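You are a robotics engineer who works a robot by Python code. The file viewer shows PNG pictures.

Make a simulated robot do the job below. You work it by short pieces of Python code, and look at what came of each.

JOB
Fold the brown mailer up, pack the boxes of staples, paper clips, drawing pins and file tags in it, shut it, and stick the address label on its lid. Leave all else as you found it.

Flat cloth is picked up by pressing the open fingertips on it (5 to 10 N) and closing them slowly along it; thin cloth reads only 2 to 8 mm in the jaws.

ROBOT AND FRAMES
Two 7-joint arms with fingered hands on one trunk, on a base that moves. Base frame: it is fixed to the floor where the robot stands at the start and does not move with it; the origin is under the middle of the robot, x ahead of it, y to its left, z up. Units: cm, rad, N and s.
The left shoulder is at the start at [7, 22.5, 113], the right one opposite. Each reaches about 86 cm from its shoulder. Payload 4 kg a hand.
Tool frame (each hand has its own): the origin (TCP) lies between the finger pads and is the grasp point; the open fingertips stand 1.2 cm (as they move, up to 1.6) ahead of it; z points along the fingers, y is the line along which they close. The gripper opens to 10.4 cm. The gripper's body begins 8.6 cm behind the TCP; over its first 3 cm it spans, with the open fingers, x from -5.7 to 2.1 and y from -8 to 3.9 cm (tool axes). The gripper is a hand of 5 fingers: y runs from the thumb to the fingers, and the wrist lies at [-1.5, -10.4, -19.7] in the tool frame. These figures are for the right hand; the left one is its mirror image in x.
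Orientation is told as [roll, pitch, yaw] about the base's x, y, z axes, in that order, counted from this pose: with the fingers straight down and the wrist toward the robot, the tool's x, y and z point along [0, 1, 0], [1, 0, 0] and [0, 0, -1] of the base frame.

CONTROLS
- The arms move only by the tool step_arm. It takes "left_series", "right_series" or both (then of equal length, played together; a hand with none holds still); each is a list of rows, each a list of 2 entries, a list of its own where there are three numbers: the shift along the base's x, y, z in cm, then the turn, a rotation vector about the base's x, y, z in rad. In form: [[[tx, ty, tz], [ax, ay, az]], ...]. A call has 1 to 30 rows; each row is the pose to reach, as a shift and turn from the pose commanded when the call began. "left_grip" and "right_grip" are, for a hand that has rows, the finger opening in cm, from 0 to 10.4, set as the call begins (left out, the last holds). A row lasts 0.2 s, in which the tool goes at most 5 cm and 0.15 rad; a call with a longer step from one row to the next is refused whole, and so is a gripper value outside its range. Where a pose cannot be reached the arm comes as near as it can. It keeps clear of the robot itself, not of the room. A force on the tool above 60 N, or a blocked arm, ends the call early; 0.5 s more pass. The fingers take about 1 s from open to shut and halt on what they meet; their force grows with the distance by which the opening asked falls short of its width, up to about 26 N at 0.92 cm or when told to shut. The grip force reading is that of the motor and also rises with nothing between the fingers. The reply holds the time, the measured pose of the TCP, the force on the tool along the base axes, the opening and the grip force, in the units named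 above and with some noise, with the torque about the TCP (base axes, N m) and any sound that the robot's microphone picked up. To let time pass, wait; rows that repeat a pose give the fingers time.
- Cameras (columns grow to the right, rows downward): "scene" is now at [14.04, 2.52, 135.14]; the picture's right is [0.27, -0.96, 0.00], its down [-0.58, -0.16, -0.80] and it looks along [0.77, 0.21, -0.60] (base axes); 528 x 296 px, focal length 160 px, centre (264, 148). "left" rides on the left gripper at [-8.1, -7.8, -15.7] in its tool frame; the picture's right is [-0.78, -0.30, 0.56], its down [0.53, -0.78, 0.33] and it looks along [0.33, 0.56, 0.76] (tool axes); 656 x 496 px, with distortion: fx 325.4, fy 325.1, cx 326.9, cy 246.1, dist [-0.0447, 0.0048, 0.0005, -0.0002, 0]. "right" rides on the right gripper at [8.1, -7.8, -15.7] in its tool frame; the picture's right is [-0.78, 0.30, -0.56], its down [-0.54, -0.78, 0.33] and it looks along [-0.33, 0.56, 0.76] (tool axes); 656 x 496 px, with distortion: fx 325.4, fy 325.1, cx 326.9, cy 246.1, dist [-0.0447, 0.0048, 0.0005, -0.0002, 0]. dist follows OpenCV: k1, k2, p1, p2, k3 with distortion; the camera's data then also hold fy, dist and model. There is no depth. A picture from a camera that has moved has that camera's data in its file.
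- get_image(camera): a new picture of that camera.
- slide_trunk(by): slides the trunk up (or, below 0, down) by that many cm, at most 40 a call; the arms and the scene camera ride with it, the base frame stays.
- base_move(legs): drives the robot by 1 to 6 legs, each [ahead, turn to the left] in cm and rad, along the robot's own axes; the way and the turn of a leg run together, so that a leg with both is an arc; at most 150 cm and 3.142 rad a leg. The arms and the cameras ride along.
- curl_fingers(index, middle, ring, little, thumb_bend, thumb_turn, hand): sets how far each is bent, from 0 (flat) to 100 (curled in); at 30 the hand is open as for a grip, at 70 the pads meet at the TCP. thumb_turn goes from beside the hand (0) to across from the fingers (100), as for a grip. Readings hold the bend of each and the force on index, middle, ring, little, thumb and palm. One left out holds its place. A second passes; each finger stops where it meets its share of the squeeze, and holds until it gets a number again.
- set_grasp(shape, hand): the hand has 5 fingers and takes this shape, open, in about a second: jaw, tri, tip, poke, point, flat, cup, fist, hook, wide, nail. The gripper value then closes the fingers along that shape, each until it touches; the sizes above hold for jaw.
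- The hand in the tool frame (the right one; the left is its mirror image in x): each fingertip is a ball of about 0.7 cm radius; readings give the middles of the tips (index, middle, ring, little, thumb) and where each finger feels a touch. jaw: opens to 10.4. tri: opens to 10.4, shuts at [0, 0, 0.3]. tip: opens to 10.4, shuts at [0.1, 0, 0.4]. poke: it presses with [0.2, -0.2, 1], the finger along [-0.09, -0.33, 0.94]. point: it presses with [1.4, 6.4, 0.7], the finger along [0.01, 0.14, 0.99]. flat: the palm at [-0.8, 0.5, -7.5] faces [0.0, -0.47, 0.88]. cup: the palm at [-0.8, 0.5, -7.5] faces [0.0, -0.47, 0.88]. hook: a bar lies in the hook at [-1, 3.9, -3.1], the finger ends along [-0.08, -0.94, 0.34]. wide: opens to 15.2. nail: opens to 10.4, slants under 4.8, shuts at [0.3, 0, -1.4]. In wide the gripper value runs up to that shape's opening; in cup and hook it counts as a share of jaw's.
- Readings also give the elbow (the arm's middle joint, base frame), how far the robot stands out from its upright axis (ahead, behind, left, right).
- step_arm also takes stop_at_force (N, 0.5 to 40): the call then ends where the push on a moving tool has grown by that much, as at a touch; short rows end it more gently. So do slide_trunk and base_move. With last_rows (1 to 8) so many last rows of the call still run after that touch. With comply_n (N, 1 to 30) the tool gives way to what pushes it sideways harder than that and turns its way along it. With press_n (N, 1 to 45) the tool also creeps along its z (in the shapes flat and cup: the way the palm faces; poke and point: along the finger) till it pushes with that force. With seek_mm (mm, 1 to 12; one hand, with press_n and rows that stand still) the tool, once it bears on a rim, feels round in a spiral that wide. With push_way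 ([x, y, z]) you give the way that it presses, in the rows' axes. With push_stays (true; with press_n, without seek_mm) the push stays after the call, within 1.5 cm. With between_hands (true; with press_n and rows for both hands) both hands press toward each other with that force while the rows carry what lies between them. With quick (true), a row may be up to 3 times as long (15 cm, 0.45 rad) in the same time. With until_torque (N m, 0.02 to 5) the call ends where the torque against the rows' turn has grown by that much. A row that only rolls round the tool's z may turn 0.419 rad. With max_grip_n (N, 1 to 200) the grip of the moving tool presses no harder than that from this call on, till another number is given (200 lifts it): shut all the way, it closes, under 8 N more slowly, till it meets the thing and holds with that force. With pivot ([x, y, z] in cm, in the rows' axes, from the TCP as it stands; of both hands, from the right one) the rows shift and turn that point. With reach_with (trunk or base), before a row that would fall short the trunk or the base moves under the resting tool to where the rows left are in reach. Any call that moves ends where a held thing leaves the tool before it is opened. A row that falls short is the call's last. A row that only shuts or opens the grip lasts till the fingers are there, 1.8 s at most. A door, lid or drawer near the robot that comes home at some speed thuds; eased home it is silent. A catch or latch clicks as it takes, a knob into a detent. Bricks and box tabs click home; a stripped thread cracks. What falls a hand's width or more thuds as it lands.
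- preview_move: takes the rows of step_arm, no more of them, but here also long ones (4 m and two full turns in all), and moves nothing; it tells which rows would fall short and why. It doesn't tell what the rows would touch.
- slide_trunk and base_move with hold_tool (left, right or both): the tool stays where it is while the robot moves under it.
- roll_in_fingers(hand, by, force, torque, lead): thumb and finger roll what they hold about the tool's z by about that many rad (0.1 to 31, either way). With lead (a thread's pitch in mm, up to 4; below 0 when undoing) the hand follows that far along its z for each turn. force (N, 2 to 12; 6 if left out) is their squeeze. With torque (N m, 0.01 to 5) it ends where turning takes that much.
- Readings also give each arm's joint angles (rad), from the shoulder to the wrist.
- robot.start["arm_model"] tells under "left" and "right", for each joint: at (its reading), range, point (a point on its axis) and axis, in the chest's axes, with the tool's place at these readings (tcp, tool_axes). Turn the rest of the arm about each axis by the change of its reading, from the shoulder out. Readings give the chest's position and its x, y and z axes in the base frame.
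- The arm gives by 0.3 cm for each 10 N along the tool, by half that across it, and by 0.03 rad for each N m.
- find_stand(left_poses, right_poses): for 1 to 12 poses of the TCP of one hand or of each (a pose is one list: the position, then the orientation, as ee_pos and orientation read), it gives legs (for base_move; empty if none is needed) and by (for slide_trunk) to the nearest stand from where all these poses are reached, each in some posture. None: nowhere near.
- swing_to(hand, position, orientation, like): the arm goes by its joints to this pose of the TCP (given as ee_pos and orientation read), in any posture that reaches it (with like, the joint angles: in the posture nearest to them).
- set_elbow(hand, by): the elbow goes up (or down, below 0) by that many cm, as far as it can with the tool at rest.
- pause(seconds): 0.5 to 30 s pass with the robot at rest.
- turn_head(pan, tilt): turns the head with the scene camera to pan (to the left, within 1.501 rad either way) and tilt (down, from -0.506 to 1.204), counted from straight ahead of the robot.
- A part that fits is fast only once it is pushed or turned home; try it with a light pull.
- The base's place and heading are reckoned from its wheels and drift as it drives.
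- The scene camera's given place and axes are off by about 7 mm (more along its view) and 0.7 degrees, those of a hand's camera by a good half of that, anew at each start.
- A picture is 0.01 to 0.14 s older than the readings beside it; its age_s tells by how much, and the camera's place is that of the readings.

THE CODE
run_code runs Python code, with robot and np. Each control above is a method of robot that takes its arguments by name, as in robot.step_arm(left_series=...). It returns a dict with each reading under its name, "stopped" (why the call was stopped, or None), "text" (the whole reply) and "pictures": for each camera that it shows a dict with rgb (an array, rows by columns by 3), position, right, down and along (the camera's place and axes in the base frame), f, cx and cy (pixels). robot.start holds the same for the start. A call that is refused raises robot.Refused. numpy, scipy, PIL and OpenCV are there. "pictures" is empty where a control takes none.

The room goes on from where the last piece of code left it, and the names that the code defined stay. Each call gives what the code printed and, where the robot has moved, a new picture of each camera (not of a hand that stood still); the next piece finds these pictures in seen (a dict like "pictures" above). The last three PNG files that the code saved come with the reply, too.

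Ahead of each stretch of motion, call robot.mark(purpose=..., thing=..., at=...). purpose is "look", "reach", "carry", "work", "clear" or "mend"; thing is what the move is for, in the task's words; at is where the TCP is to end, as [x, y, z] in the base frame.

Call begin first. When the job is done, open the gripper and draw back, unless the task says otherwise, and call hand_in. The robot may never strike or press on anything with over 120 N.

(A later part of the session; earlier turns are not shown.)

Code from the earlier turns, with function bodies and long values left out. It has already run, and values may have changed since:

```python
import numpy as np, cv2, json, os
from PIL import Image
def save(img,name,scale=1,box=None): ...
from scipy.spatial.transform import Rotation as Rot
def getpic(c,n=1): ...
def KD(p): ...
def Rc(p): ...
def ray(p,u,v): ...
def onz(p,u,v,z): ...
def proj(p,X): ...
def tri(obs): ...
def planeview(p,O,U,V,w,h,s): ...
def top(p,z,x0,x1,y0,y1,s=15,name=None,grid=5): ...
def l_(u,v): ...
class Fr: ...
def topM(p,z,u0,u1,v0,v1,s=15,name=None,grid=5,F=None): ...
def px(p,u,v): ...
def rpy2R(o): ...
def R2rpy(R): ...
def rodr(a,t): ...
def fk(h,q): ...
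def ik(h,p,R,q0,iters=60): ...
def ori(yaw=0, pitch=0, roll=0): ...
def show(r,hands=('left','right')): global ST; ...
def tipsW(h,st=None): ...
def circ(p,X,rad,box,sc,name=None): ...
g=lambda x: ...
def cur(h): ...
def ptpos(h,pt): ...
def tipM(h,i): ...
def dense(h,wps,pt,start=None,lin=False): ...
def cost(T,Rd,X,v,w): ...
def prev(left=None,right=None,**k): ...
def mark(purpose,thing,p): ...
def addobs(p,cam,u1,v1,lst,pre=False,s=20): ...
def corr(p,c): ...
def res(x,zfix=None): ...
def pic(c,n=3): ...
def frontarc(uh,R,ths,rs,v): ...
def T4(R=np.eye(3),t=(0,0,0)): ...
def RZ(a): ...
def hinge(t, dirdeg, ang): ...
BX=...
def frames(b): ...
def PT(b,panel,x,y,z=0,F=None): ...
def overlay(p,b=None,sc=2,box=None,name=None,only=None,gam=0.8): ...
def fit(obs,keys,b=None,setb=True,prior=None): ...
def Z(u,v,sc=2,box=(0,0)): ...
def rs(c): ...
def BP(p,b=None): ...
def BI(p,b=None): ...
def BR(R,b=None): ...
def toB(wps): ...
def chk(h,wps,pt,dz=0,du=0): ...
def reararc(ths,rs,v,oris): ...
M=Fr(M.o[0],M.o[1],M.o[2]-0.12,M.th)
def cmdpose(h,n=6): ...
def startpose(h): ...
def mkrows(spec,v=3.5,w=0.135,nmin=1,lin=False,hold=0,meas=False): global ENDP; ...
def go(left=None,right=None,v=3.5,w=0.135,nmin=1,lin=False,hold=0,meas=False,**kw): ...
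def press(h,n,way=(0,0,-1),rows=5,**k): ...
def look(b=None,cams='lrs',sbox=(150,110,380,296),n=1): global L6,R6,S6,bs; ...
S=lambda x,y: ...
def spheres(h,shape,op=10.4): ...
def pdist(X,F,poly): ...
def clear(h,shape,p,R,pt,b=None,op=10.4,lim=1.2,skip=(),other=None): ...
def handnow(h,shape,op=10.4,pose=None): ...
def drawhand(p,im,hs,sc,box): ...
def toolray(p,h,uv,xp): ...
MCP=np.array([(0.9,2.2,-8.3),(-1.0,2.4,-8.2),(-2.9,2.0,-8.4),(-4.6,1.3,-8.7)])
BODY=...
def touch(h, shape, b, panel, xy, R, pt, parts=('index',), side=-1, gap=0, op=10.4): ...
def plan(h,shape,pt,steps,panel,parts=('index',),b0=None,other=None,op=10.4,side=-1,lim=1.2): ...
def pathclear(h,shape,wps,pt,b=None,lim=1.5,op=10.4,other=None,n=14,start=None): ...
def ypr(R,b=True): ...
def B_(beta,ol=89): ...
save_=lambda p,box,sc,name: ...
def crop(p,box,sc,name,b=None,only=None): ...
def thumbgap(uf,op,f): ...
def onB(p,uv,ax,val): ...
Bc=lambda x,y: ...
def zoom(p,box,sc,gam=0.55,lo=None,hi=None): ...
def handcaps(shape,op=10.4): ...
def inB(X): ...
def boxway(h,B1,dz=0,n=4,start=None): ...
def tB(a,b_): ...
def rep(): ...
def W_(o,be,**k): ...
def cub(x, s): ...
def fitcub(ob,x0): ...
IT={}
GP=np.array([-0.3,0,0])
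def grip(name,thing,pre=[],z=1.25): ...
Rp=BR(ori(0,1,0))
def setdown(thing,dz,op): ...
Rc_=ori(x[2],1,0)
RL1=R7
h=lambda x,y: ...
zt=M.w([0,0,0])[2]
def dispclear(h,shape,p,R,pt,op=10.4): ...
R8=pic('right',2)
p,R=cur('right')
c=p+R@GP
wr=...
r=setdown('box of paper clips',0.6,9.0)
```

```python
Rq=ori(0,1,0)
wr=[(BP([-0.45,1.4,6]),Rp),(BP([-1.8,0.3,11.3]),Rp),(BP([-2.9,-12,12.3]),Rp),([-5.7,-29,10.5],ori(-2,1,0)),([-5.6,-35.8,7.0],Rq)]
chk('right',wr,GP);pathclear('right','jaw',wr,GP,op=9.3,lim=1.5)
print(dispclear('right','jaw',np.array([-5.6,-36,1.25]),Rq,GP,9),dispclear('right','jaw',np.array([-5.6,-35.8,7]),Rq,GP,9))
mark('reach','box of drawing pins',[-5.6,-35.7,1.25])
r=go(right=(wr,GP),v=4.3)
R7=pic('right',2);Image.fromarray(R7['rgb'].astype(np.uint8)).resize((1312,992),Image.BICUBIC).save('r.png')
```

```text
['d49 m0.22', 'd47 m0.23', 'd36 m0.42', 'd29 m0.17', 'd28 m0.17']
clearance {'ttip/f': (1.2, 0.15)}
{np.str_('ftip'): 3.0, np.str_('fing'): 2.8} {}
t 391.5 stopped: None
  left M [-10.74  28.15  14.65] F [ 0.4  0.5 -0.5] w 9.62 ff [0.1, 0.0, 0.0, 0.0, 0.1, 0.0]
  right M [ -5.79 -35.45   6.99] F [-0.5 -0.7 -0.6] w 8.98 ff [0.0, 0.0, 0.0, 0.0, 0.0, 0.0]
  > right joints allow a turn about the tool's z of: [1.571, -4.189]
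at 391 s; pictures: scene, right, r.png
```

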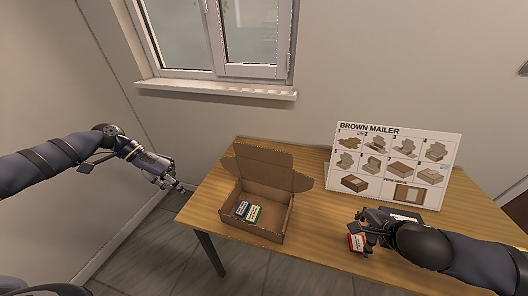

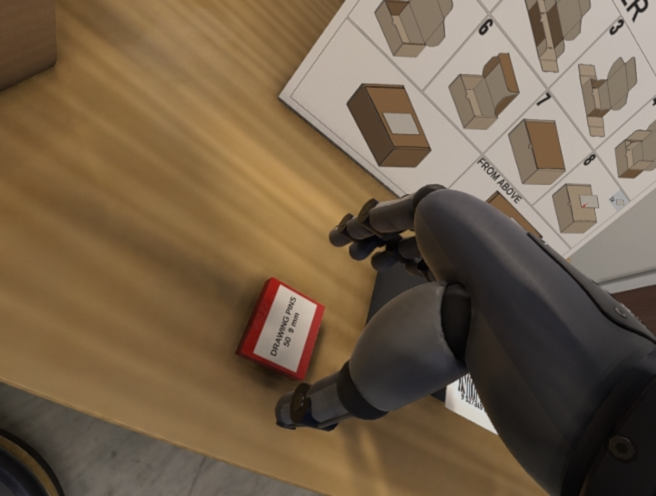

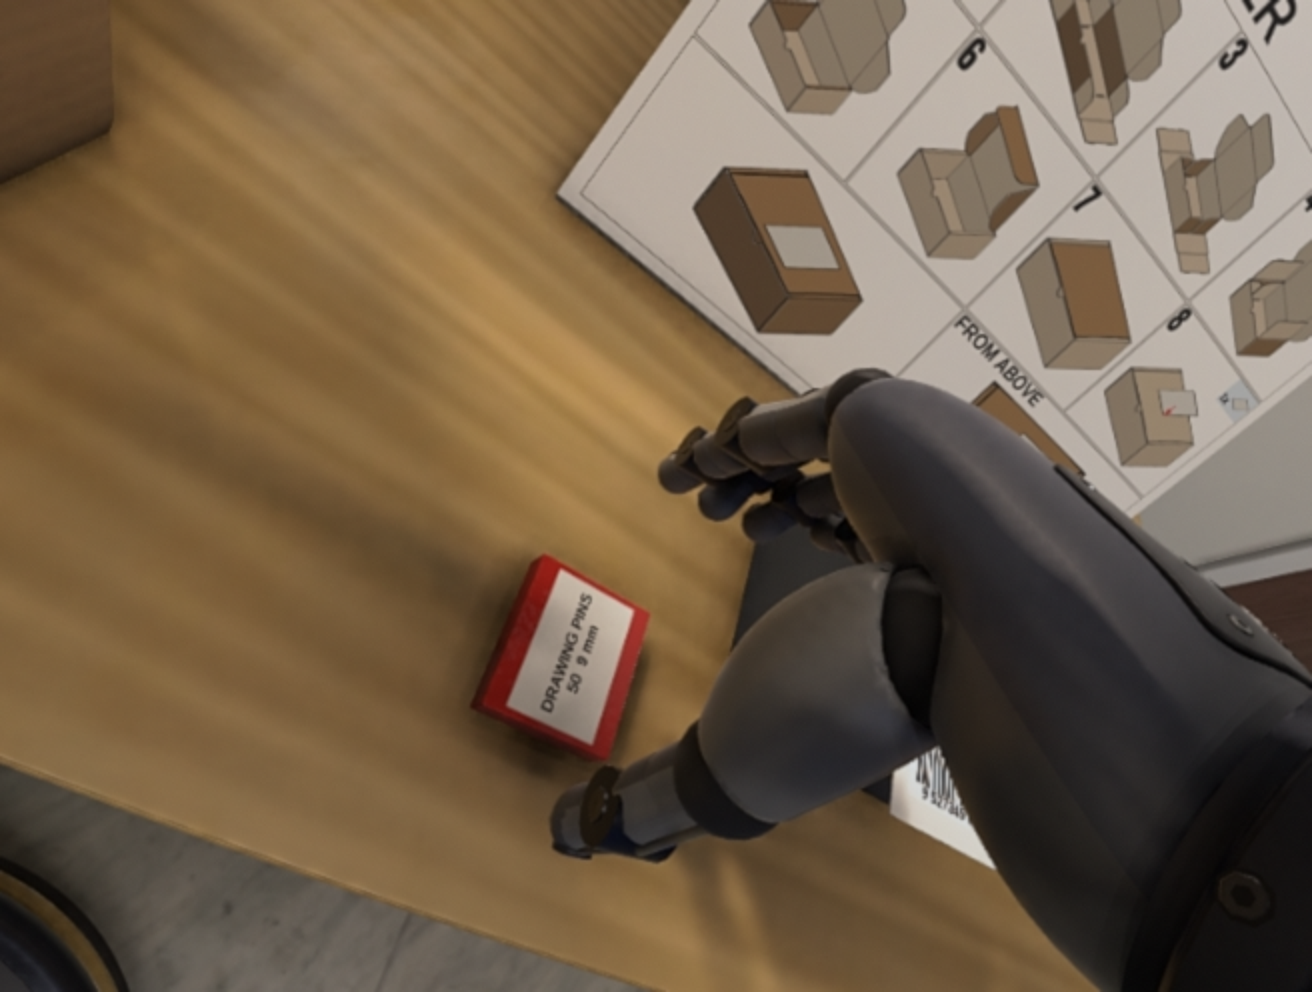

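```python
RL3=R7
x=fitcub([(R7,(1,1,1),h(544,555)),(R7,(1,-1,1),h(649,613)),(R7,(-1,-1,1),h(605,759)),(R7,(-1,1,0),h(472,706)),(R7,(-1,1,1),h(484,706)),(RL1,(1,1,1),h(28,48))],[-5.6,-36,0,6.2,4.6,1.3])
IT['pins']=x
Image.fromarray(zoom(R7,(220,260,340,400),8)).save('z.png')
```

```text
[ -5.33 -36.06   1.56   5.7    4.78   1.18] res [1.  0.5 0.4 1.1 1.  1.5]
at 391 s; pictures: z.png
```

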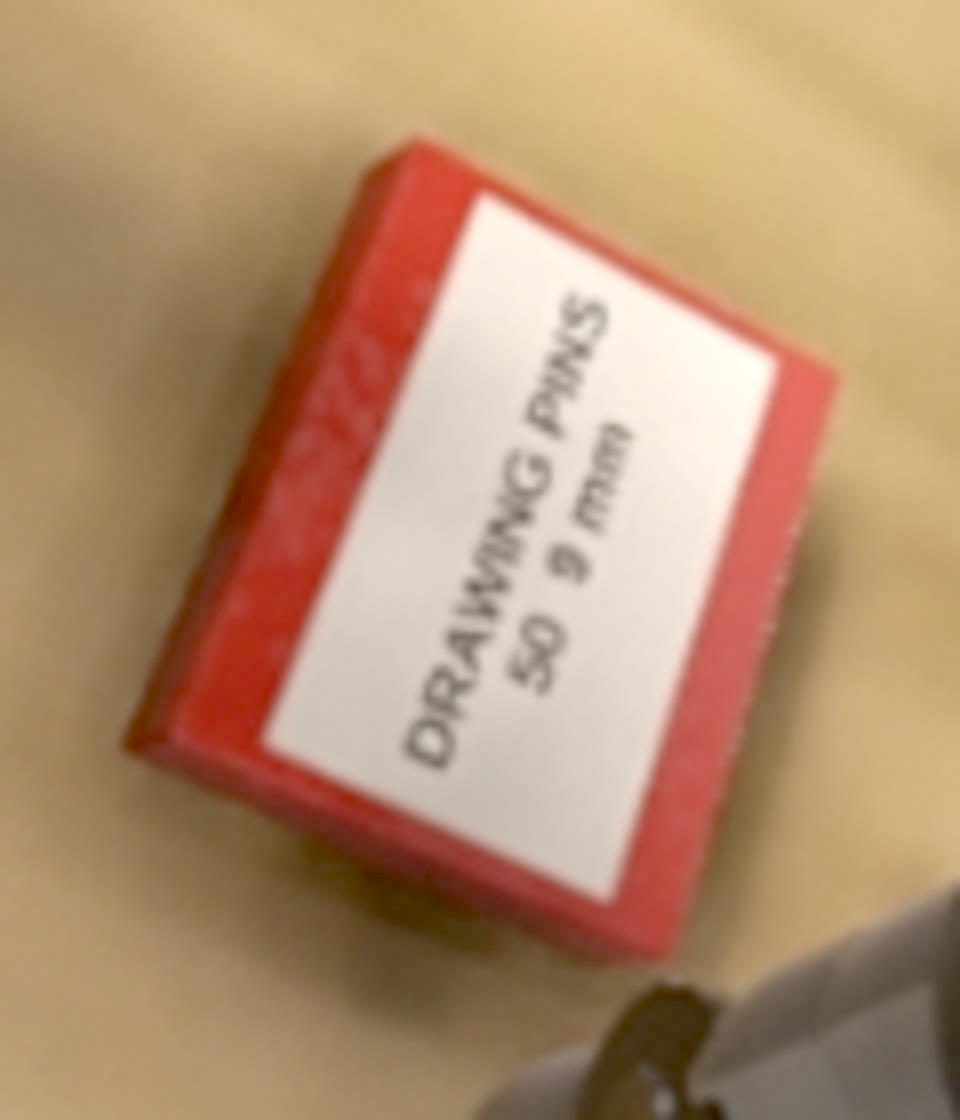

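```python
r=grip('pins','box of drawing pins',z=1.3)
if not r['stopped']:
    r=show(robot.step_arm(right_series=[[[0,0,0],[0,0,0]]],right_grip=0,max_grip_n=12))
    print(ST['right_fingertips'],ST.get('right_touch'))
RL4=pic('right',2)
```

```text
t 392.3 stopped: None
  left M [-10.74  28.15  14.65] F [-0.3  0.  -0.6] w 9.62 ff [0.0, 0.0, 0.1, 0.0, 0.1, 0.0]
  right M [ -5.2  -35.71   1.3 ] F [ 0.4 -0.   0.5] w 8.07 ff [0.1, 0.1, 0.1, 0.0, 0.1, 0.0]
  > right joints allow a turn about the tool's z of: [1.571, -0.873]
tips z [0.96, 0.98, 1.36, 2.83, 0.88]
t 393.8 stopped: None
  left M [-10.74  28.14  14.65] F [ 0.7  0.3 -0.5] w 9.62 ff [0.1, 0.0, 0.1, 0.1, 0.0, 0.1]
  right M [ -5.21 -35.7    1.31] F [-0.2  0.4  0. ] w 5.6 ff [0.9, 0.0, 0.1, 0.0, 0.9, 0.0]
  > right joints allow a turn about the tool's z of: [1.571, -0.873]
[[0.65, 3.37, 0.46], [-1.13, 3.57, 0.39], [-2.78, 3.19, 0.01], [-4.24, 3.36, -1.15], [-0.01, -3.79, 0.33]] [[0.56, 2.66, 0.38], None, None, None, [0.01, -3.17, 0.26]]
at 394 s; pictures: scene, right
```

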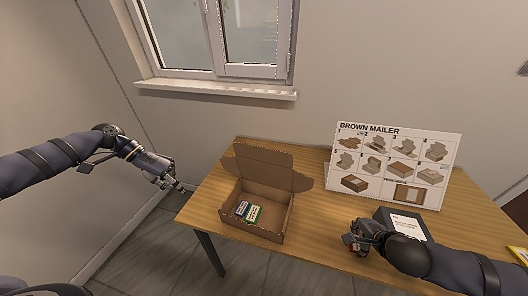

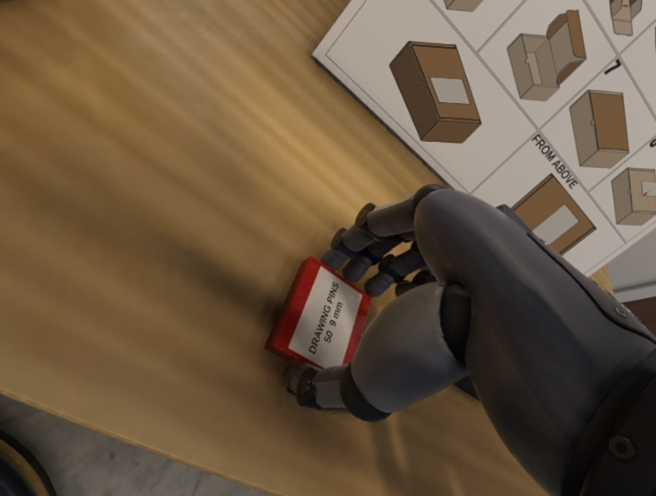

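```python
p,R=cur('right');c=p+R@GP
wr=[(c+[0,0.2,3.0],R),([-5.8,-27,11.0],ori(-2,1,0)),(BP([-2.2,-13,12.6]),Rp),(BP([-1.1,-4.6,10.8]),Rp),(BP([-0.6,-3.8,6]),Rp),(BP([-0.6,-3.8,2.2]),Rp)]
chk('right',wr,GP);pathclear('right','jaw',wr,GP,op=5.6,lim=1.8)
mark('carry','box of drawing pins',BP([-0.6,-3.5,1.5]))
r=go(right=(wr,GP),v=4.0,meas=True)
print(ST['right_fingertips'],ST.get('right_touch'))
```

```text
['d30 m0.22', 'd29 m0.19', 'd35 m0.41', 'd43 m0.36', 'd45 m0.35', 'd46 m0.36']
clearance {'ttip/base': (0.9, 1.0), 'ftip/base': (1.0, 1.0), 'ftip/table': (1.1, 1.0), 'ttip/table': (1.1, 1.0), 'thumb/f': (1.7, 1.0)}
t 396.9 stopped: None
  left M [-10.74  28.14  14.64] F [-0.6  0.4  0.4] w 9.62 ff [0.1, 0.1, 0.1, 0.0, 0.0, 0.0]
  right M [-4.46 -4.89  2.13] F [ 0.  0. -1.] w 5.02 ff [7.3, 3.6, 1.0, 0.0, 11.4, 0.0]
  > right joints allow a turn about the tool's z of: [1.222, -1.396]
[[0.65, 3.37, 0.46], [-1.09, 3.33, 0.46], [-2.85, 2.91, 0.05], [-4.18, 2.9, -1.25], [-0.05, -3.55, 0.23]] [[0.59, 2.81, 0.39], [-1.07, 2.79, 0.38], [-2.64, 2.71, 0.7], None, [0.03, -3.06, 0.38]]
at 397 s; pictures: scene, right
```

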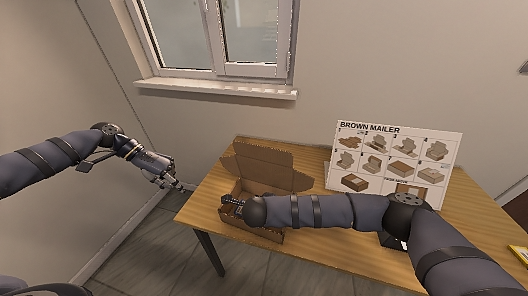

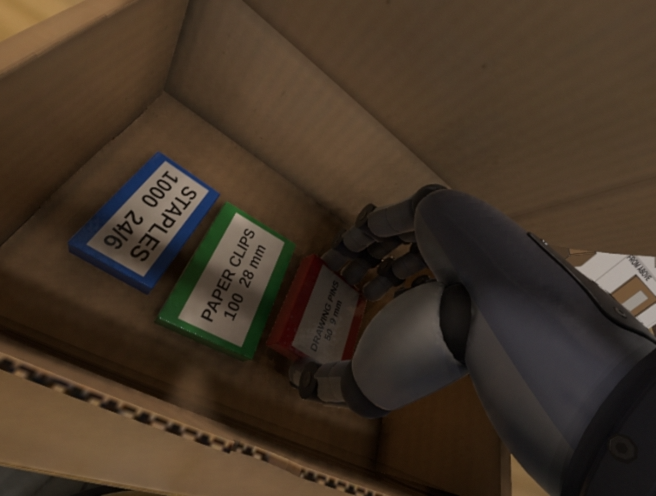

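```python
r=setdown('box of drawing pins',0.6,7.6)
print(ST['right_fingertips'])
R7=pic('right',1)
wr=[(BP([-0.6,-3.8,6]),Rp),(BP([-1.4,-5.0,11.0]),Rp),(BP([-2.5,-15,13.3]),Rp),([-3.5,-42,14.3],ori(3,1,0)),([-2,-66,13.5],ori(8,1,0)),([0.3,-84,8.5],ori(10,1,0))]
chk('right',wr,GP);pathclear('right','jaw',wr,GP,op=7.8,lim=1.5)
```

```text
t 397.8 stopped: stopped in row 2 (right hand): the force on the tool changed by as much as was asked; the commanded pose now lies on the row's line, as far along as the tool got
  left M [-10.75  28.15  14.64] F [0.3 0.6 0.4] w 9.62 ff [0.0, 0.0, 0.1, 0.0, 0.0, 0.0]
  right M [-4.45 -4.8   2.02] F [-0.2  0.5  1. ] w 5.02 ff [7.9, 3.3, 1.7, 0.0, 11.6, 0.0]
  > right joints allow a turn about the tool's z of: [1.222, -1.396]
  > stopped in row 2 (right hand): the force on the tool changed by as much as was asked; the commanded pose now lies on the row's line, as far along as the tool got
BI [-0.53 -3.45  2.02]
t 399.0 stopped: None
  left M [-10.74  28.15  14.64] F [0.4 0.8 0.9] w 9.62 ff [0.1, 0.1, 0.0, 0.0, 0.0, 0.0]
  right M [-4.45 -4.8   2.  ] F [-0.1  0.1 -0.2] w 7.62 ff [0.0, 0.0, 0.0, 0.1, 0.1, 0.1]
  > right joints allow a turn about the tool's z of: [1.222, -1.396]
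[[0.6, 4.5, 0.37], [-1.09, 4.56, 0.44], [-2.8, 4.48, 0.05], [-4.22, 4.43, -1.29], [-0.04, -4.62, 0.26]]
['d45 m0.36', 'd42 m0.38', 'd33 m0.34', 'd30 m0.20', 'd43 m0.72', 'd59 m0.73']
clearance {}
at 399 s; pictures: scene, right
```

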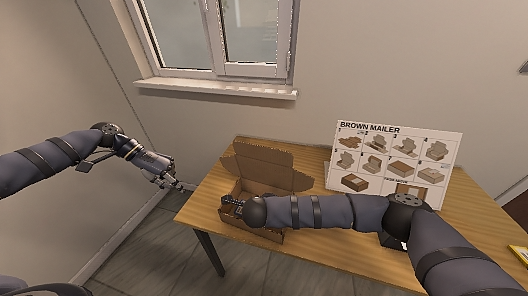

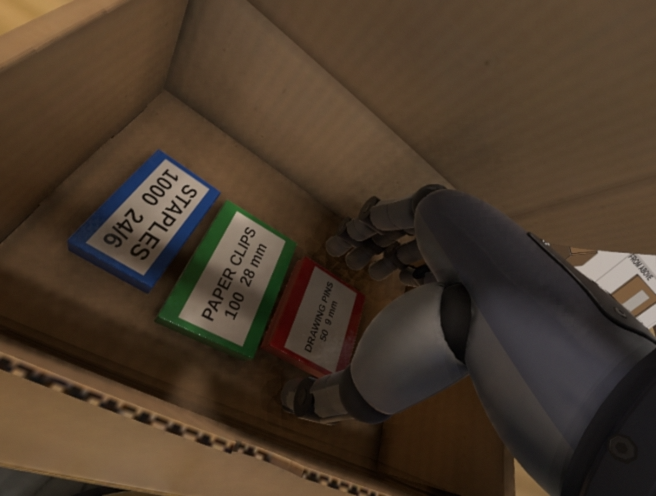

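```python
mark('reach','box of file tags',[1,-85,1.3])
r=go(right=(wr,GP),v=4.4)
R7=pic('right',2);Image.fromarray(R7['rgb'].astype(np.uint8)).resize((1312,992),Image.BICUBIC).save('r.png')
```

```text
t 403.9 stopped: None
  left M [-10.73  28.12  14.65] F [ 0.2  0.2 -0.2] w 9.62 ff [0.0, 0.1, 0.0, 0.1, 0.0, 0.0]
  right M [  0.27 -83.68   8.54] F [ 0.8 -0.4 -0.3] w 7.62 ff [0.1, 0.0, 0.0, 0.0, 0.1, 0.0]
  > right joints allow a turn about the tool's z of: [2.618, -0.349]
at 404 s; pictures: scene, right, r.png
```

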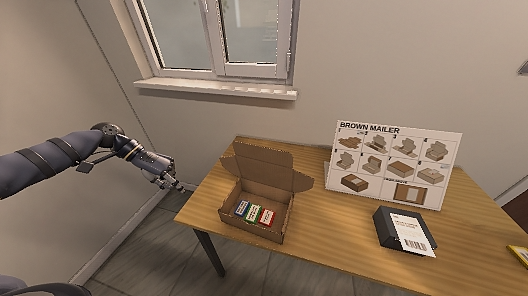

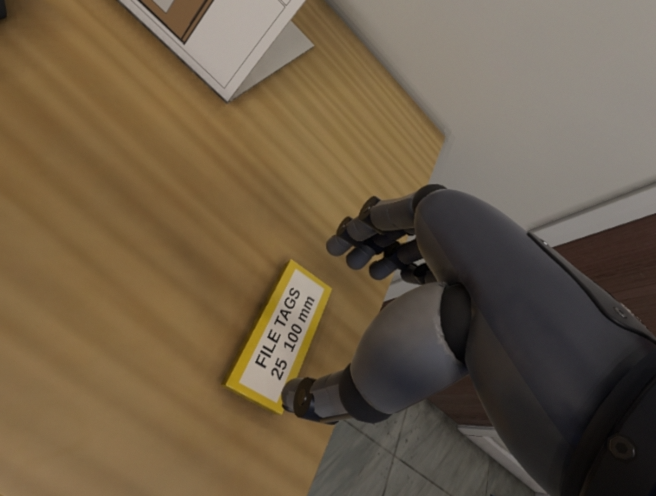

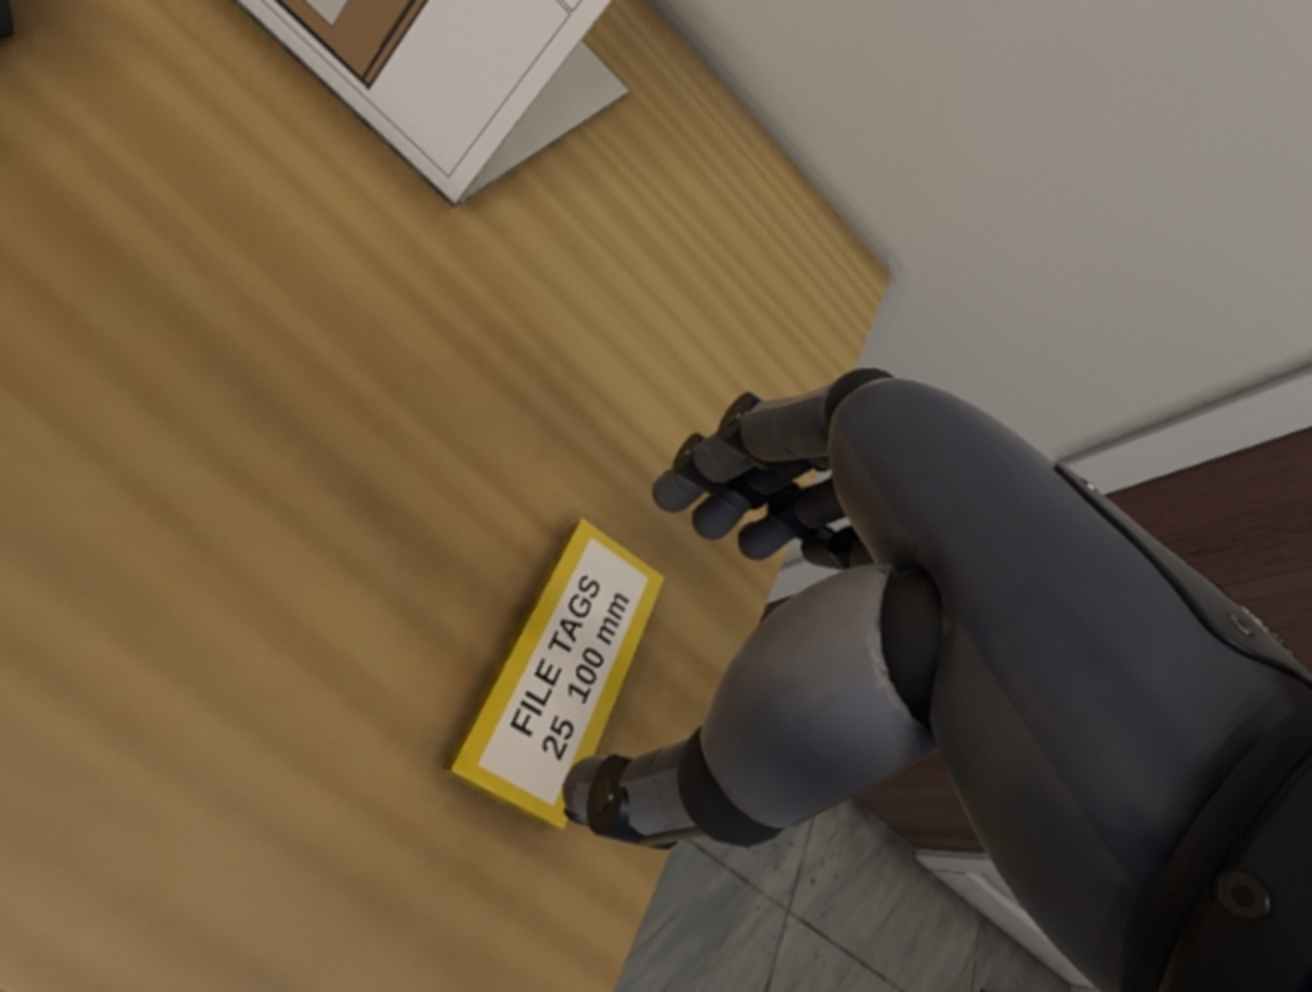

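```python
Image.fromarray(zoom(R7,(215,250,345,425),7)).save('z.png')
x=fitcub([(R7,(1,1,1),h(584,519)),(R7,(1,-1,1),h(664,578)),(R7,(-1,-1,1),h(561,828)),(R7,(-1,1,0),h(448,768)),(R7,(-1,1,1),h(457,768))],[1,-85,5,9,4.5,1.1])
IT['tags']=x
```

```text
[  1.53 -85.28   5.42  10.91   4.47   0.71] res [0.9 0.3 1.  0.4 1.1]
at 404 s; pictures: z.png
```

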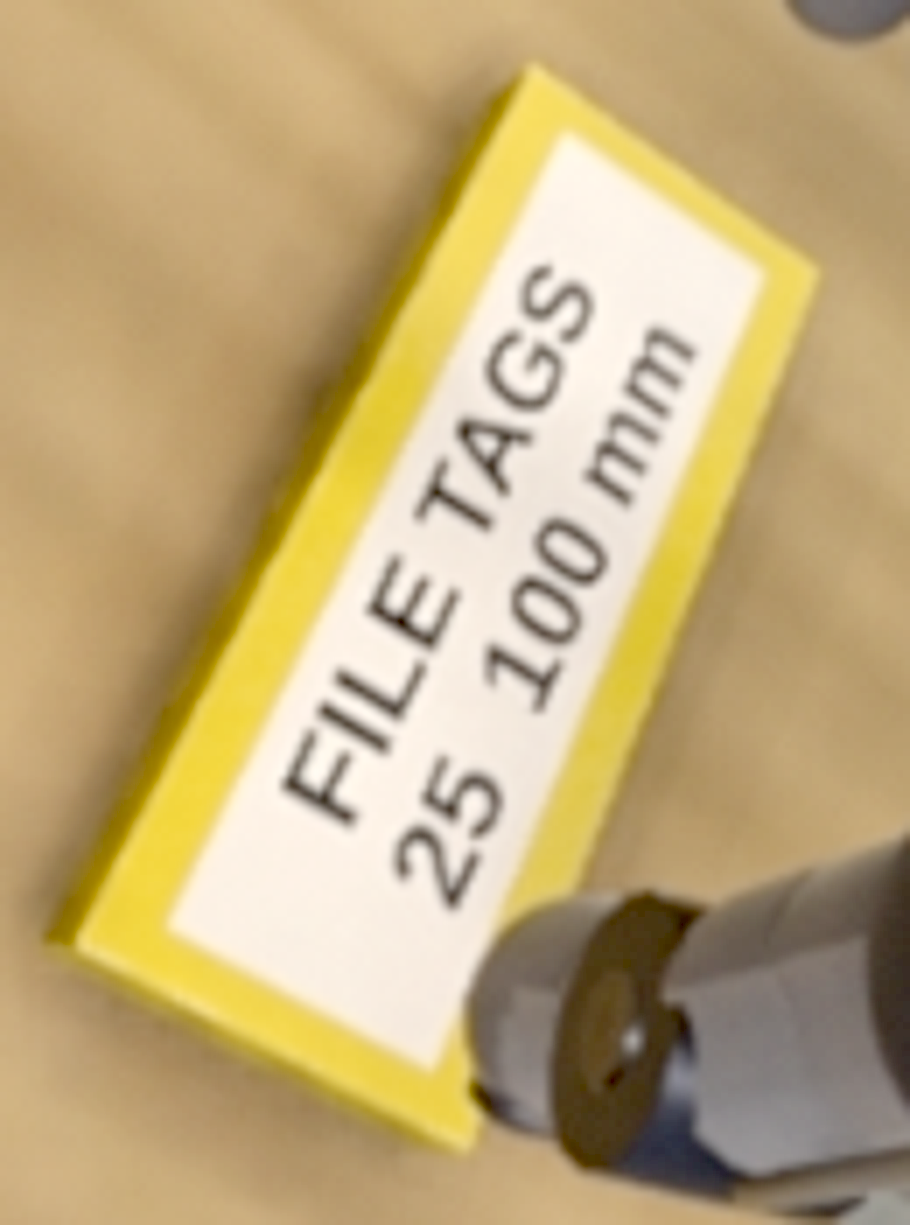

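```python
zz=lambda px,py:np.array([215+(px+0.5)/7-0.5,250+(py+0.5)/7-0.5])
x=fitcub([(R7,(1,1,1),zz(533,62)),(R7,(1,-1,1),zz(820,270)),(R7,(-1,-1,1),zz(470,1153)),(R7,(-1,1,0),zz(45,938)),(R7,(-1,1,1),zz(76,945))],[1,-85,5,9,4.5,1.1])
IT['tags']=x
Rt=ori(x[2]-90,1,0);c=np.array([x[0],x[1],1.15])
wr=[([1.0,-84.8,6.5],ori(-45,1,0)),(c+[0,0,2.8],Rt),(c,Rt)]
chk('right',wr,GP);prev(right=(wr,GP),v=3)
```

```text
[  1.44 -85.17   5.81  10.9    4.64   0.88] res [0.1 0.3 0.3 0.8 0.6]
['d54 m0.99', 'd57 m0.78', 'd58 m0.83']
15 rows: every row is in reach
right fingertips at the last pose, as now bent (base frame): [[87.5, -48.1, 76.9], [86.0, -48.9, 77.0], [84.5, -49.7, 77.4], [83.3, -50.4, 78.8], [82.9, -40.3, 76.9]]
at 404 s; pictures: scene
```

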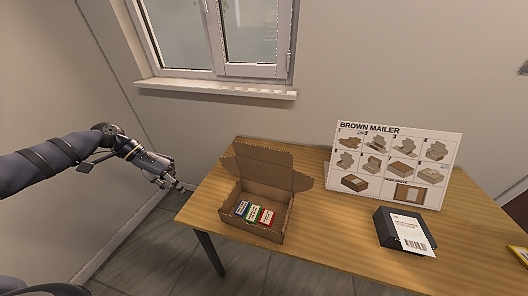

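```python
mark('reach','box of file tags',c-Rt@GP)
r=go(right=(wr,GP),v=3.0,w=0.145,right_grip=6.8,max_grip_n=12)
print('tips z',[round(float(ptpos('right',t)[2]),2) for t in ST['right_fingertips']])
if not r['stopped']:
    r=show(robot.step_arm(right_series=[[[0,0,0],[0,0,0]]],right_grip=0,max_grip_n=12))
    print(ST['right_fingertips'],ST.get('right_touch'))
```

```text
t 407.1 stopped: None
  left M [-10.72  28.14  14.65] F [-0.3  0.2 -0.1] w 9.62 ff [0.1, 0.1, 0.0, 0.1, 0.0, 0.0]
  right M [  1.68 -85.3    1.25] F [-0.3 -0.3  0.5] w 6.73 ff [0.0, 0.0, 0.0, 0.0, 0.0, 0.0]
  > right joints allow a turn about the tool's z of: [0.698, -0.873]
tips z [0.85, 0.89, 1.29, 2.64, 0.88]
t 408.6 stopped: None
  left M [-10.73  28.12  14.65] F [0.  0.  0.6] w 9.62 ff [0.0, 0.1, 0.0, 0.1, 0.0, 0.1]
  right M [  1.65 -85.32   1.27] F [-0.2 -0.2 -0.1] w 4.08 ff [3.6, 1.6, 1.7, 0.0, 7.3, 0.1]
  > right joints allow a turn about the tool's z of: [0.698, -0.873]
[[0.6, 2.7, 0.35], [-1.04, 2.63, 0.36], [-2.75, 2.52, 0.01], [-4.18, 2.43, -1.25], [0.11, -2.98, 0.27]] [[0.62, 2.2, 0.41], [-1.14, 2.14, 0.49], [-2.75, 2.01, 0.08], None, [0.11, -2.44, 0.3]]
at 409 s; pictures: scene, right
```

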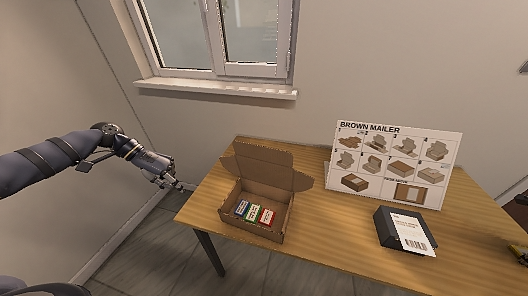

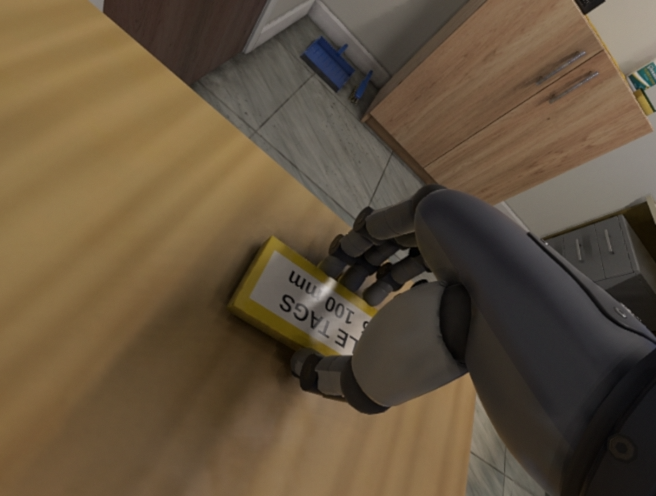

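```python
p,R=cur('right');c=p+R@GP
wr=[(c+[0,0.1,3.0],R),([-0.5,-74,11.5],ori(-55,1,0)),([-2.5,-60,14.5],ori(-25,1,0)),([-4,-38,14.5],ori(-6,1,0)),(BP([-2.0,-13,13.3]),Rp),(BP([-0.9,0.3,11.2]),Rp),(BP([-0.6,1.3,7]),Rp),(BP([-0.6,1.3,3.6]),Rp)]
chk('right',wr,GP);pathclear('right','jaw',wr,GP,op=4.6,lim=1.8)
mark('carry','box of file tags',BP([-0.6,1.6,2.8]))
r=go(right=(wr,GP),v=4.3,meas=True)
print(ST['right_fingertips'],ST.get('right_touch'))
```

```text
['d57 m0.80', 'd45 m0.76', 'd35 m0.41', 'd28 m0.16', 'd35 m0.41', 'd47 m0.23', 'd49 m0.21', 'd49 m0.22']
clearance {}
t 414.0 stopped: None
  left M [-10.74  28.15  14.66] F [-0.4  1.3 -0.1] w 9.62 ff [0.0, 0.1, 0.0, 0.1, 0.1, 0.0]
  right M [-4.12  0.34  3.5 ] F [-0.   0.8 -0.4] w 3.89 ff [6.2, 4.1, 0.8, 0.1, 10.9, 0.0]
  > right joints allow a turn about the tool's z of: [0.524, -2.793]
[[0.6, 2.54, 0.43], [-1.04, 2.63, 0.36], [-2.67, 2.48, -0.03], [-4.25, 2.17, -1.14], [0.03, -3.0, 0.28]] [[0.68, 2.21, 0.4], [-0.98, 2.08, 0.42], [-2.76, 2.09, 0.4], None, [-0.04, -2.43, 0.29]]
at 414 s; pictures: scene, right
```

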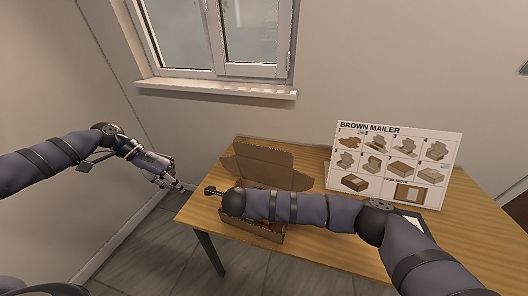

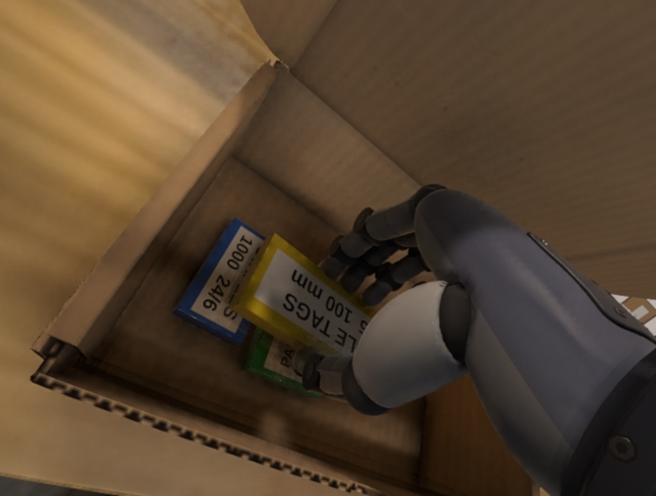

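```python
r=setdown('box of file tags',0.75,6.2)
print(ST['right_fingertips'])
look(cams='lr')
```

```text
t 414.9 stopped: None
  left M [-10.75  28.16  14.64] F [ 0.   0.  -1.1] w 9.62 ff [0.1, 0.0, 0.0, 0.0, 0.0, 0.0]
  right M [-3.83  0.36  2.66] F [1.  0.9 2.9] w 3.93 ff [5.6, 4.3, 2.4, 0.0, 11.7, 0.1]
  > right joints allow a turn about the tool's z of: [0.349, -2.793]
BI [-0.45  1.74  2.66]
t 416.4 stopped: None
  left M [-10.74  28.15  14.64] F [-0.3  0.9  0.5] w 9.62 ff [0.0, 0.0, 0.0, 0.1, 0.0, 0.0]
  right M [-3.84  0.35  2.55] F [ 0.4 -0.5 -0.5] w 6.25 ff [0.0, 0.1, 0.1, 0.0, 0.1, 0.1]
  > right joints allow a turn about the tool's z of: [0.349, -2.793]
[[0.56, 3.77, 0.41], [-1.04, 3.74, 0.43], [-2.8, 3.91, -0.03], [-4.23, 4.16, -1.23], [0.01, -4.03, 0.31]]
at 416 s; pictures: scene, right, l.png, r.png
```

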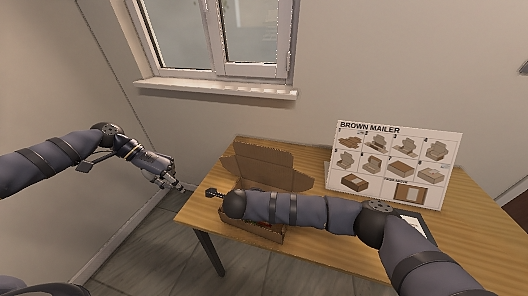

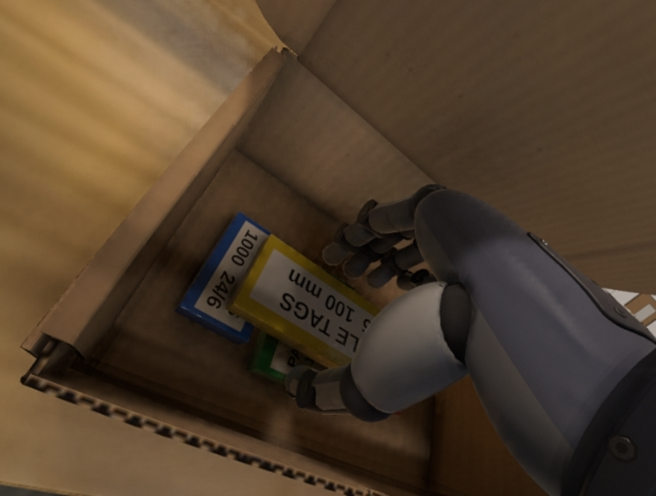

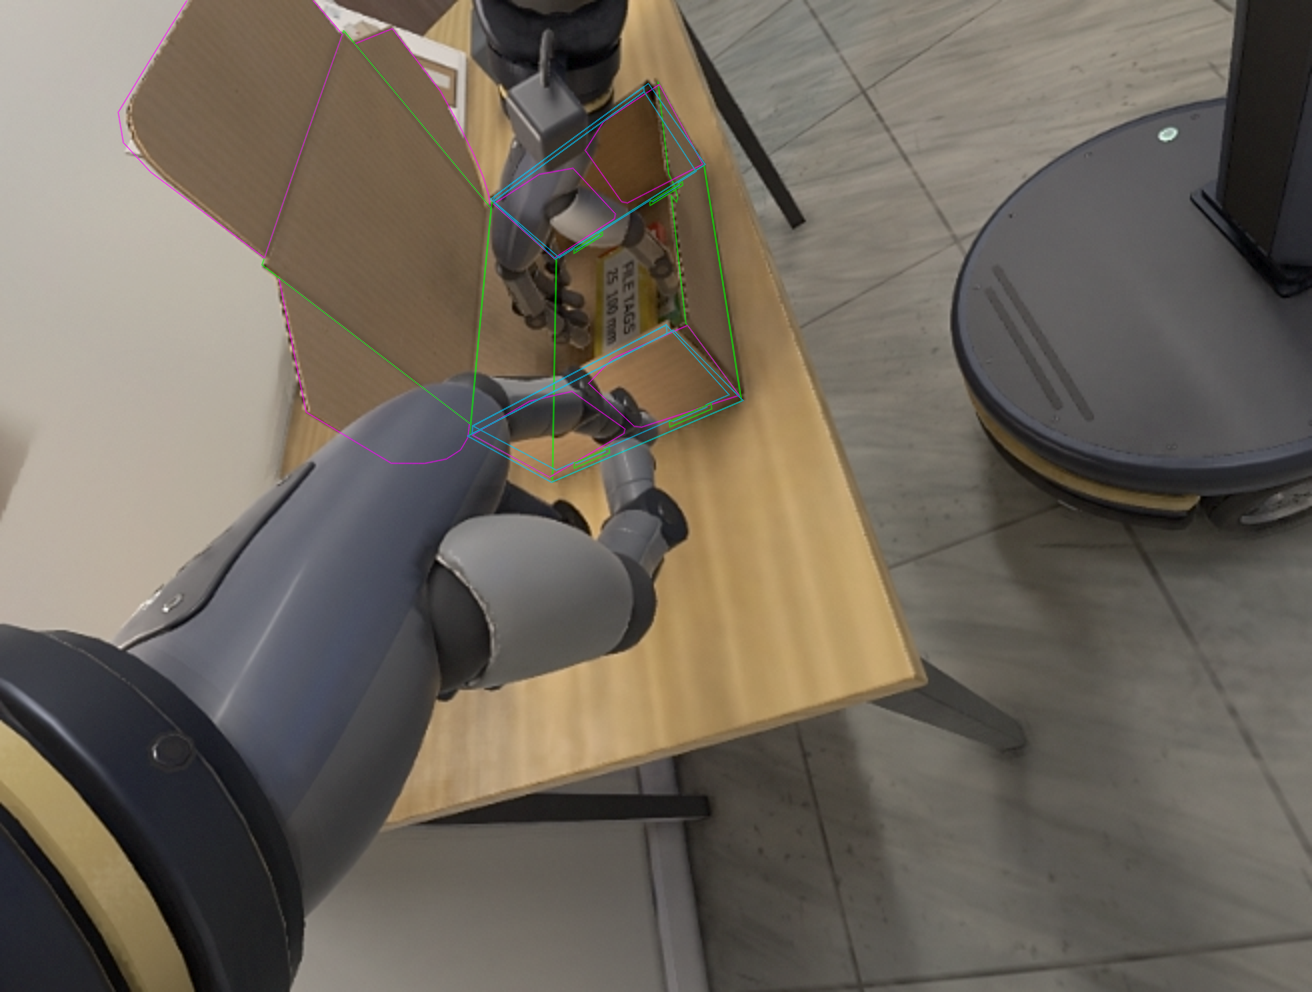

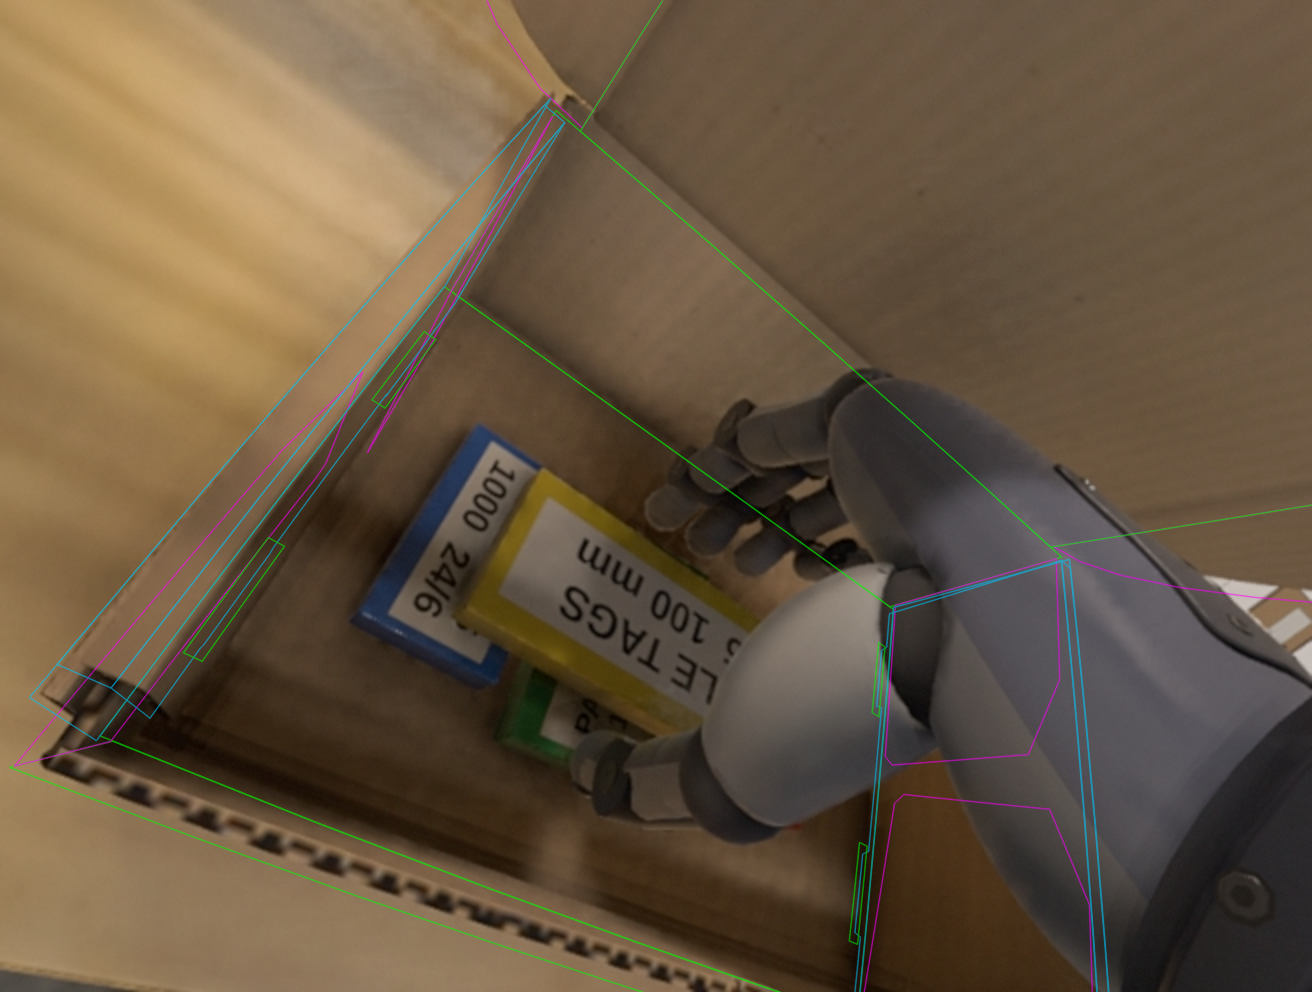

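```python
print(BODY,MCP)
print(robot.start['arm_model']['right'])
def tuckpose(L,T,pit,d=5.3,y=-2.0):
    b={**BX,'lid':L,'t':T};return PT(b,'t',d,y),BR(ori(0,pit,0)),b
steps=[(10,-1,25),(8,25,42),(6,50,57),(4,75,70),(3,100,80)]
W=[]
for L,T,pit in steps:
    p,R,b=tuckpose(L,T,pit);W.append((p,R));print(BI(p).round(1),clear('right','jaw',p,R,(-0.2,0,0.3),b,op=0.3,lim=2.5))
pre=[(BP([-0.6,1.3,8]),Rp),(BP([-1.8,0.5,16]),BR(ori(0,8,0))),(BP([-3,-1,27]),BR(ori(0,20,0))),(BP([-0.5,-2,32.5]),BR(ori(0,25,0))),(BP([3.3,-2,31.3]),BR(ori(0,25,0)))]
chk('right',pre+W,(-0.2,0,0.3))
```

```text
[('palm', (0.4, 1.8, -8.7), 1.7, (-0.4, -4.5, -13), 2.5), ('palm', (-4.0, 1.2, -9), 1.7, (-2.8, -4.5, -13), 2.5), ('palm', (-1.8, 1.8, -8.7), 1.7, (-1.5, -4.5, -13), 2.6), ('wrist', (-1.5, -5.5, -14.5), 3.2, (-1.5, -10.4, -19.7), 3.8), ('cam', (8.6, -8.6, -16.9), 2.8, (1.5, -7, -16.5), 0.6)] [[ 0.9  2.2 -8.3]
 [-1.   2.4 -8.2]
 [-2.9  2.  -8.4]
 [-4.6  1.3 -8.7]]
{'at': [1.76366, 0.70878, -1.63206, 2.10173, 1.09066, -1.44688, 1.43536], 'range': [[-1.15192, 2.96706], [-0.40143, 2.56563], [-2.56563, 2.56563], [0.03491, 2.51327], [-2.86234, 2.86234], [-2.00713, 2.00713], [-3.00197, 3.00197]], 'point': [[6.98, -15.51, 0.01], [6.98, -22.51, 0.01], [14.36, -28.95, 1.45], [32.87, -42.47, 4.94], [36.62, -33.08, 5.08], [40.47, -12.36, 4.7], [43.78, -12.36, 0.31]], 'axis': [[0.0, -1.0, -0.0001], [0.1919, 0.0001, -0.9814], [0.745, -0.6509, 0.1456], [-0.1524, 0.0464, 0.9872], [0.1827, 0.983, -0.018], [0.7911, -0.1361, 0.5964], [0.6019, -0.0008, -0.7986]], 'slides': [False, False, False, False, False, False, False], 'tcp': [50.92, -10.87, -15.02], 'tool_axes': [[0.0013, 1.0, 0.0], [1.0, -0.0013, 0.0001], [0.0001, 0.0, -1.0]]}
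[ 4.6 -2.  27.8] {'ftip/t': -0.4, 'ttip/t': 0.1}
[ 3.  -2.  27.1] {'ftip/t': -0.3, 'ttip/t': 0.1}
[ 2.  -2.  25.7] {'ftip/t': -0.1, 'ttip/t': 0.1}
[ 1.7 -2.  23.8] {'ftip/t': 0.0, 'ttip/t': 0.1}
[ 2.  -2.  21.6] {'ftip/t': -0.1, 'ttip/t': -0.0}
['d48 m0.22', 'd45 m0.20', 'd42 m0.19', 'd43 m0.25', 'd44 m0.28', 'd44 m0.28', 'd41 m0.15', 'd41 m0.02 X1.0', 'd43 m0.02 X1.5', 'd46 m0.29']
at 416 s; pictures: none, as the robot has not moved
```

```python
PP=(-0.2,0,0.3)
def Ry(a): return Rot.from_euler('y',a,degrees=True).as_matrix()
for y in (-2,-5):
  for be in (0,20,35,-20):
    W=[(tuckpose(L,T,pit,y=y)[0],tuckpose(L,T,pit)[1]@Ry(be)) for L,T,pit in steps]
    pre=[(BP([-0.6,1.3,8]),Rp),(BP([-1.8,0.5,16]),BR(ori(0,8,0))@Ry(be*.3)),(BP([-3,y/2,27]),BR(ori(0,20,0))@Ry(be*.8)),(BP([-0.5,y,32.5]),BR(ori(0,25,0))@Ry(be)),(BP([3.3,y,31.3]),BR(ori(0,25,0))@Ry(be))]
    print(y,be,BI(W[0][0]+W[0][1]@[-1.5,-10.4,-19.7]).round(0),end=' ');chk('right',pre+W,PP)
```

```text
-2 0 [-13.  -3.  41.] ['d48 m0.22', 'd45 m0.20', 'd42 m0.19', 'd43 m0.25', 'd44 m0.28', 'd44 m0.28', 'd41 m0.15', 'd41 m0.02 X1.0', 'd43 m0.02 X1.5', 'd46 m0.29']
-2 20 [-12. -10.  40.] ['d48 m0.22', 'd43 m0.26', 'd37 m0.36', 'd37 m0.45', 'd38 m0.49', 'd39 m0.47', 'd36 m0.23', 'd36 m0.23', 'd38 m0.48', 'd41 m0.51']
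-2 35 [-11. -15.  37.] ['d48 m0.22', 'd42 m0.32', 'd34 m0.37', 'd33 m0.33', 'd35 m0.41', 'd36 m0.43', 'd34 m0.35', 'd34 m0.36', 'd36 m0.46', 'd40 m0.59']
-2 -20 [-13.   3.  41.] ['d48 m0.22', 'd47 m0.13', 'd47 m0.02', 'd49 m0.04', 'd50 m0.06', 'd50 m0.06', 'd48 m0.02 X3.2', 'd47 m0.02 X7.7', 'd49 m0.02 X10.2', 'd52 m0.02 X5.9']
-5 0 [-13.  -6.  41.] ['d48 m0.22', 'd45 m0.20', 'd41 m0.23', 'd40 m0.33', 'd41 m0.36', 'd42 m0.36', 'd39 m0.22', 'd39 m0.02 X0.8', 'd40 m0.02 X7.9', 'd44 m0.39']
-5 20 [-12. -13.  40.] ['d48 m0.22', 'd43 m0.26', 'd36 m0.40', 'd34 m0.37', 'd36 m0.44', 'd36 m0.45', 'd34 m0.22', 'd34 m0.25', 'd36 m0.44', 'd39 m0.57']
-5 35 [-11. -18.  37.] ['d48 m0.22', 'd42 m0.32', 'd33 m0.32', 'd31 m0.25', 'd33 m0.33', 'd34 m0.35', 'd31 m0.26', 'd32 m0.28', 'd34 m0.38', 'd38 m0.51']
-5 -20 [-13.   0.  41.] ['d48 m0.22', 'd47 m0.13', 'd46 m0.06', 'd46 m0.11', 'd47 m0.14', 'd48 m0.13', 'd45 m0.02 X0.6', 'd45 m0.02 X5.7', 'd46 m0.02 X9.4', 'd48 m0.02 X11.0']
at 416 s; pictures: none, as the robot has not moved
```

```python
be=30;y=-1.5
steps=[(10,-1,25),(8,25,42),(6,50,57),(4,75,70),(3,100,80)]
W=[(tuckpose(L,T,pit,y=y)[0],tuckpose(L,T,pit)[1]@Ry(be)) for L,T,pit in steps]
pre=[(BP([-0.8,1.3,8]),Rp),(BP([-2.2,0.8,16]),BR(ori(0,8,0))@Ry(be*.3)),(BP([-3.3,-0.5,27]),BR(ori(0,20,0))@Ry(be*.8)),(BP([-0.8,y,32.0]),BR(ori(0,25,0))@Ry(be)),(BP([3.3,y,31.0]),BR(ori(0,25,0))@Ry(be)),W[0]]
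pathclear('right','jaw',pre,PP,op=6.3,lim=2.2);prev(right=(pre,PP),v=4)
for (L,T,pit),w in zip(steps,W): print(clear('right','jaw',w[0],w[1],PP,{**BX,'lid':L,'t':T},op=0.3,lim=2.5))
print(robot.preview_move(**mkrows({'right':(pre+W[1:],PP)},v=12,w=0.3))['text'])
```

```text
clearance {'thumb/f': (1.8, 0.04), 'ttip/f': (1.9, 0.04)}
11 rows: every row is in reach
right fingertips at the last pose, as now bent (base frame): [[58.3, 33.4, 105.8], [59.0, 32.1, 105.1], [59.6, 30.5, 104.6], [60.2, 28.8, 105.0], [51.7, 31.1, 102.3]]
{'ftip/t': -0.1, 'ttip/t': 0.1, 'fing/t': 1.7}
{'ftip/t': -0.0, 'ttip/t': 0.1, 'fing/t': 1.8}
{'ftip/t': -0.0, 'ttip/t': 0.1, 'fing/t': 2.0}
{'ftip/t': -0.1, 'ttip/t': 0.0, 'fing/t': 2.3}
{'ftip/t': -0.3, 'ttip/t': -0.0}
every row is in reach
right fingertips at the last pose, as now bent (base frame): [[52.9, 32.0, 101.6], [54.1, 30.8, 101.4], [55.0, 29.3, 101.3], [55.2, 27.5, 101.7], [51.9, 31.2, 93.8]]
at 416 s; pictures: scene
```

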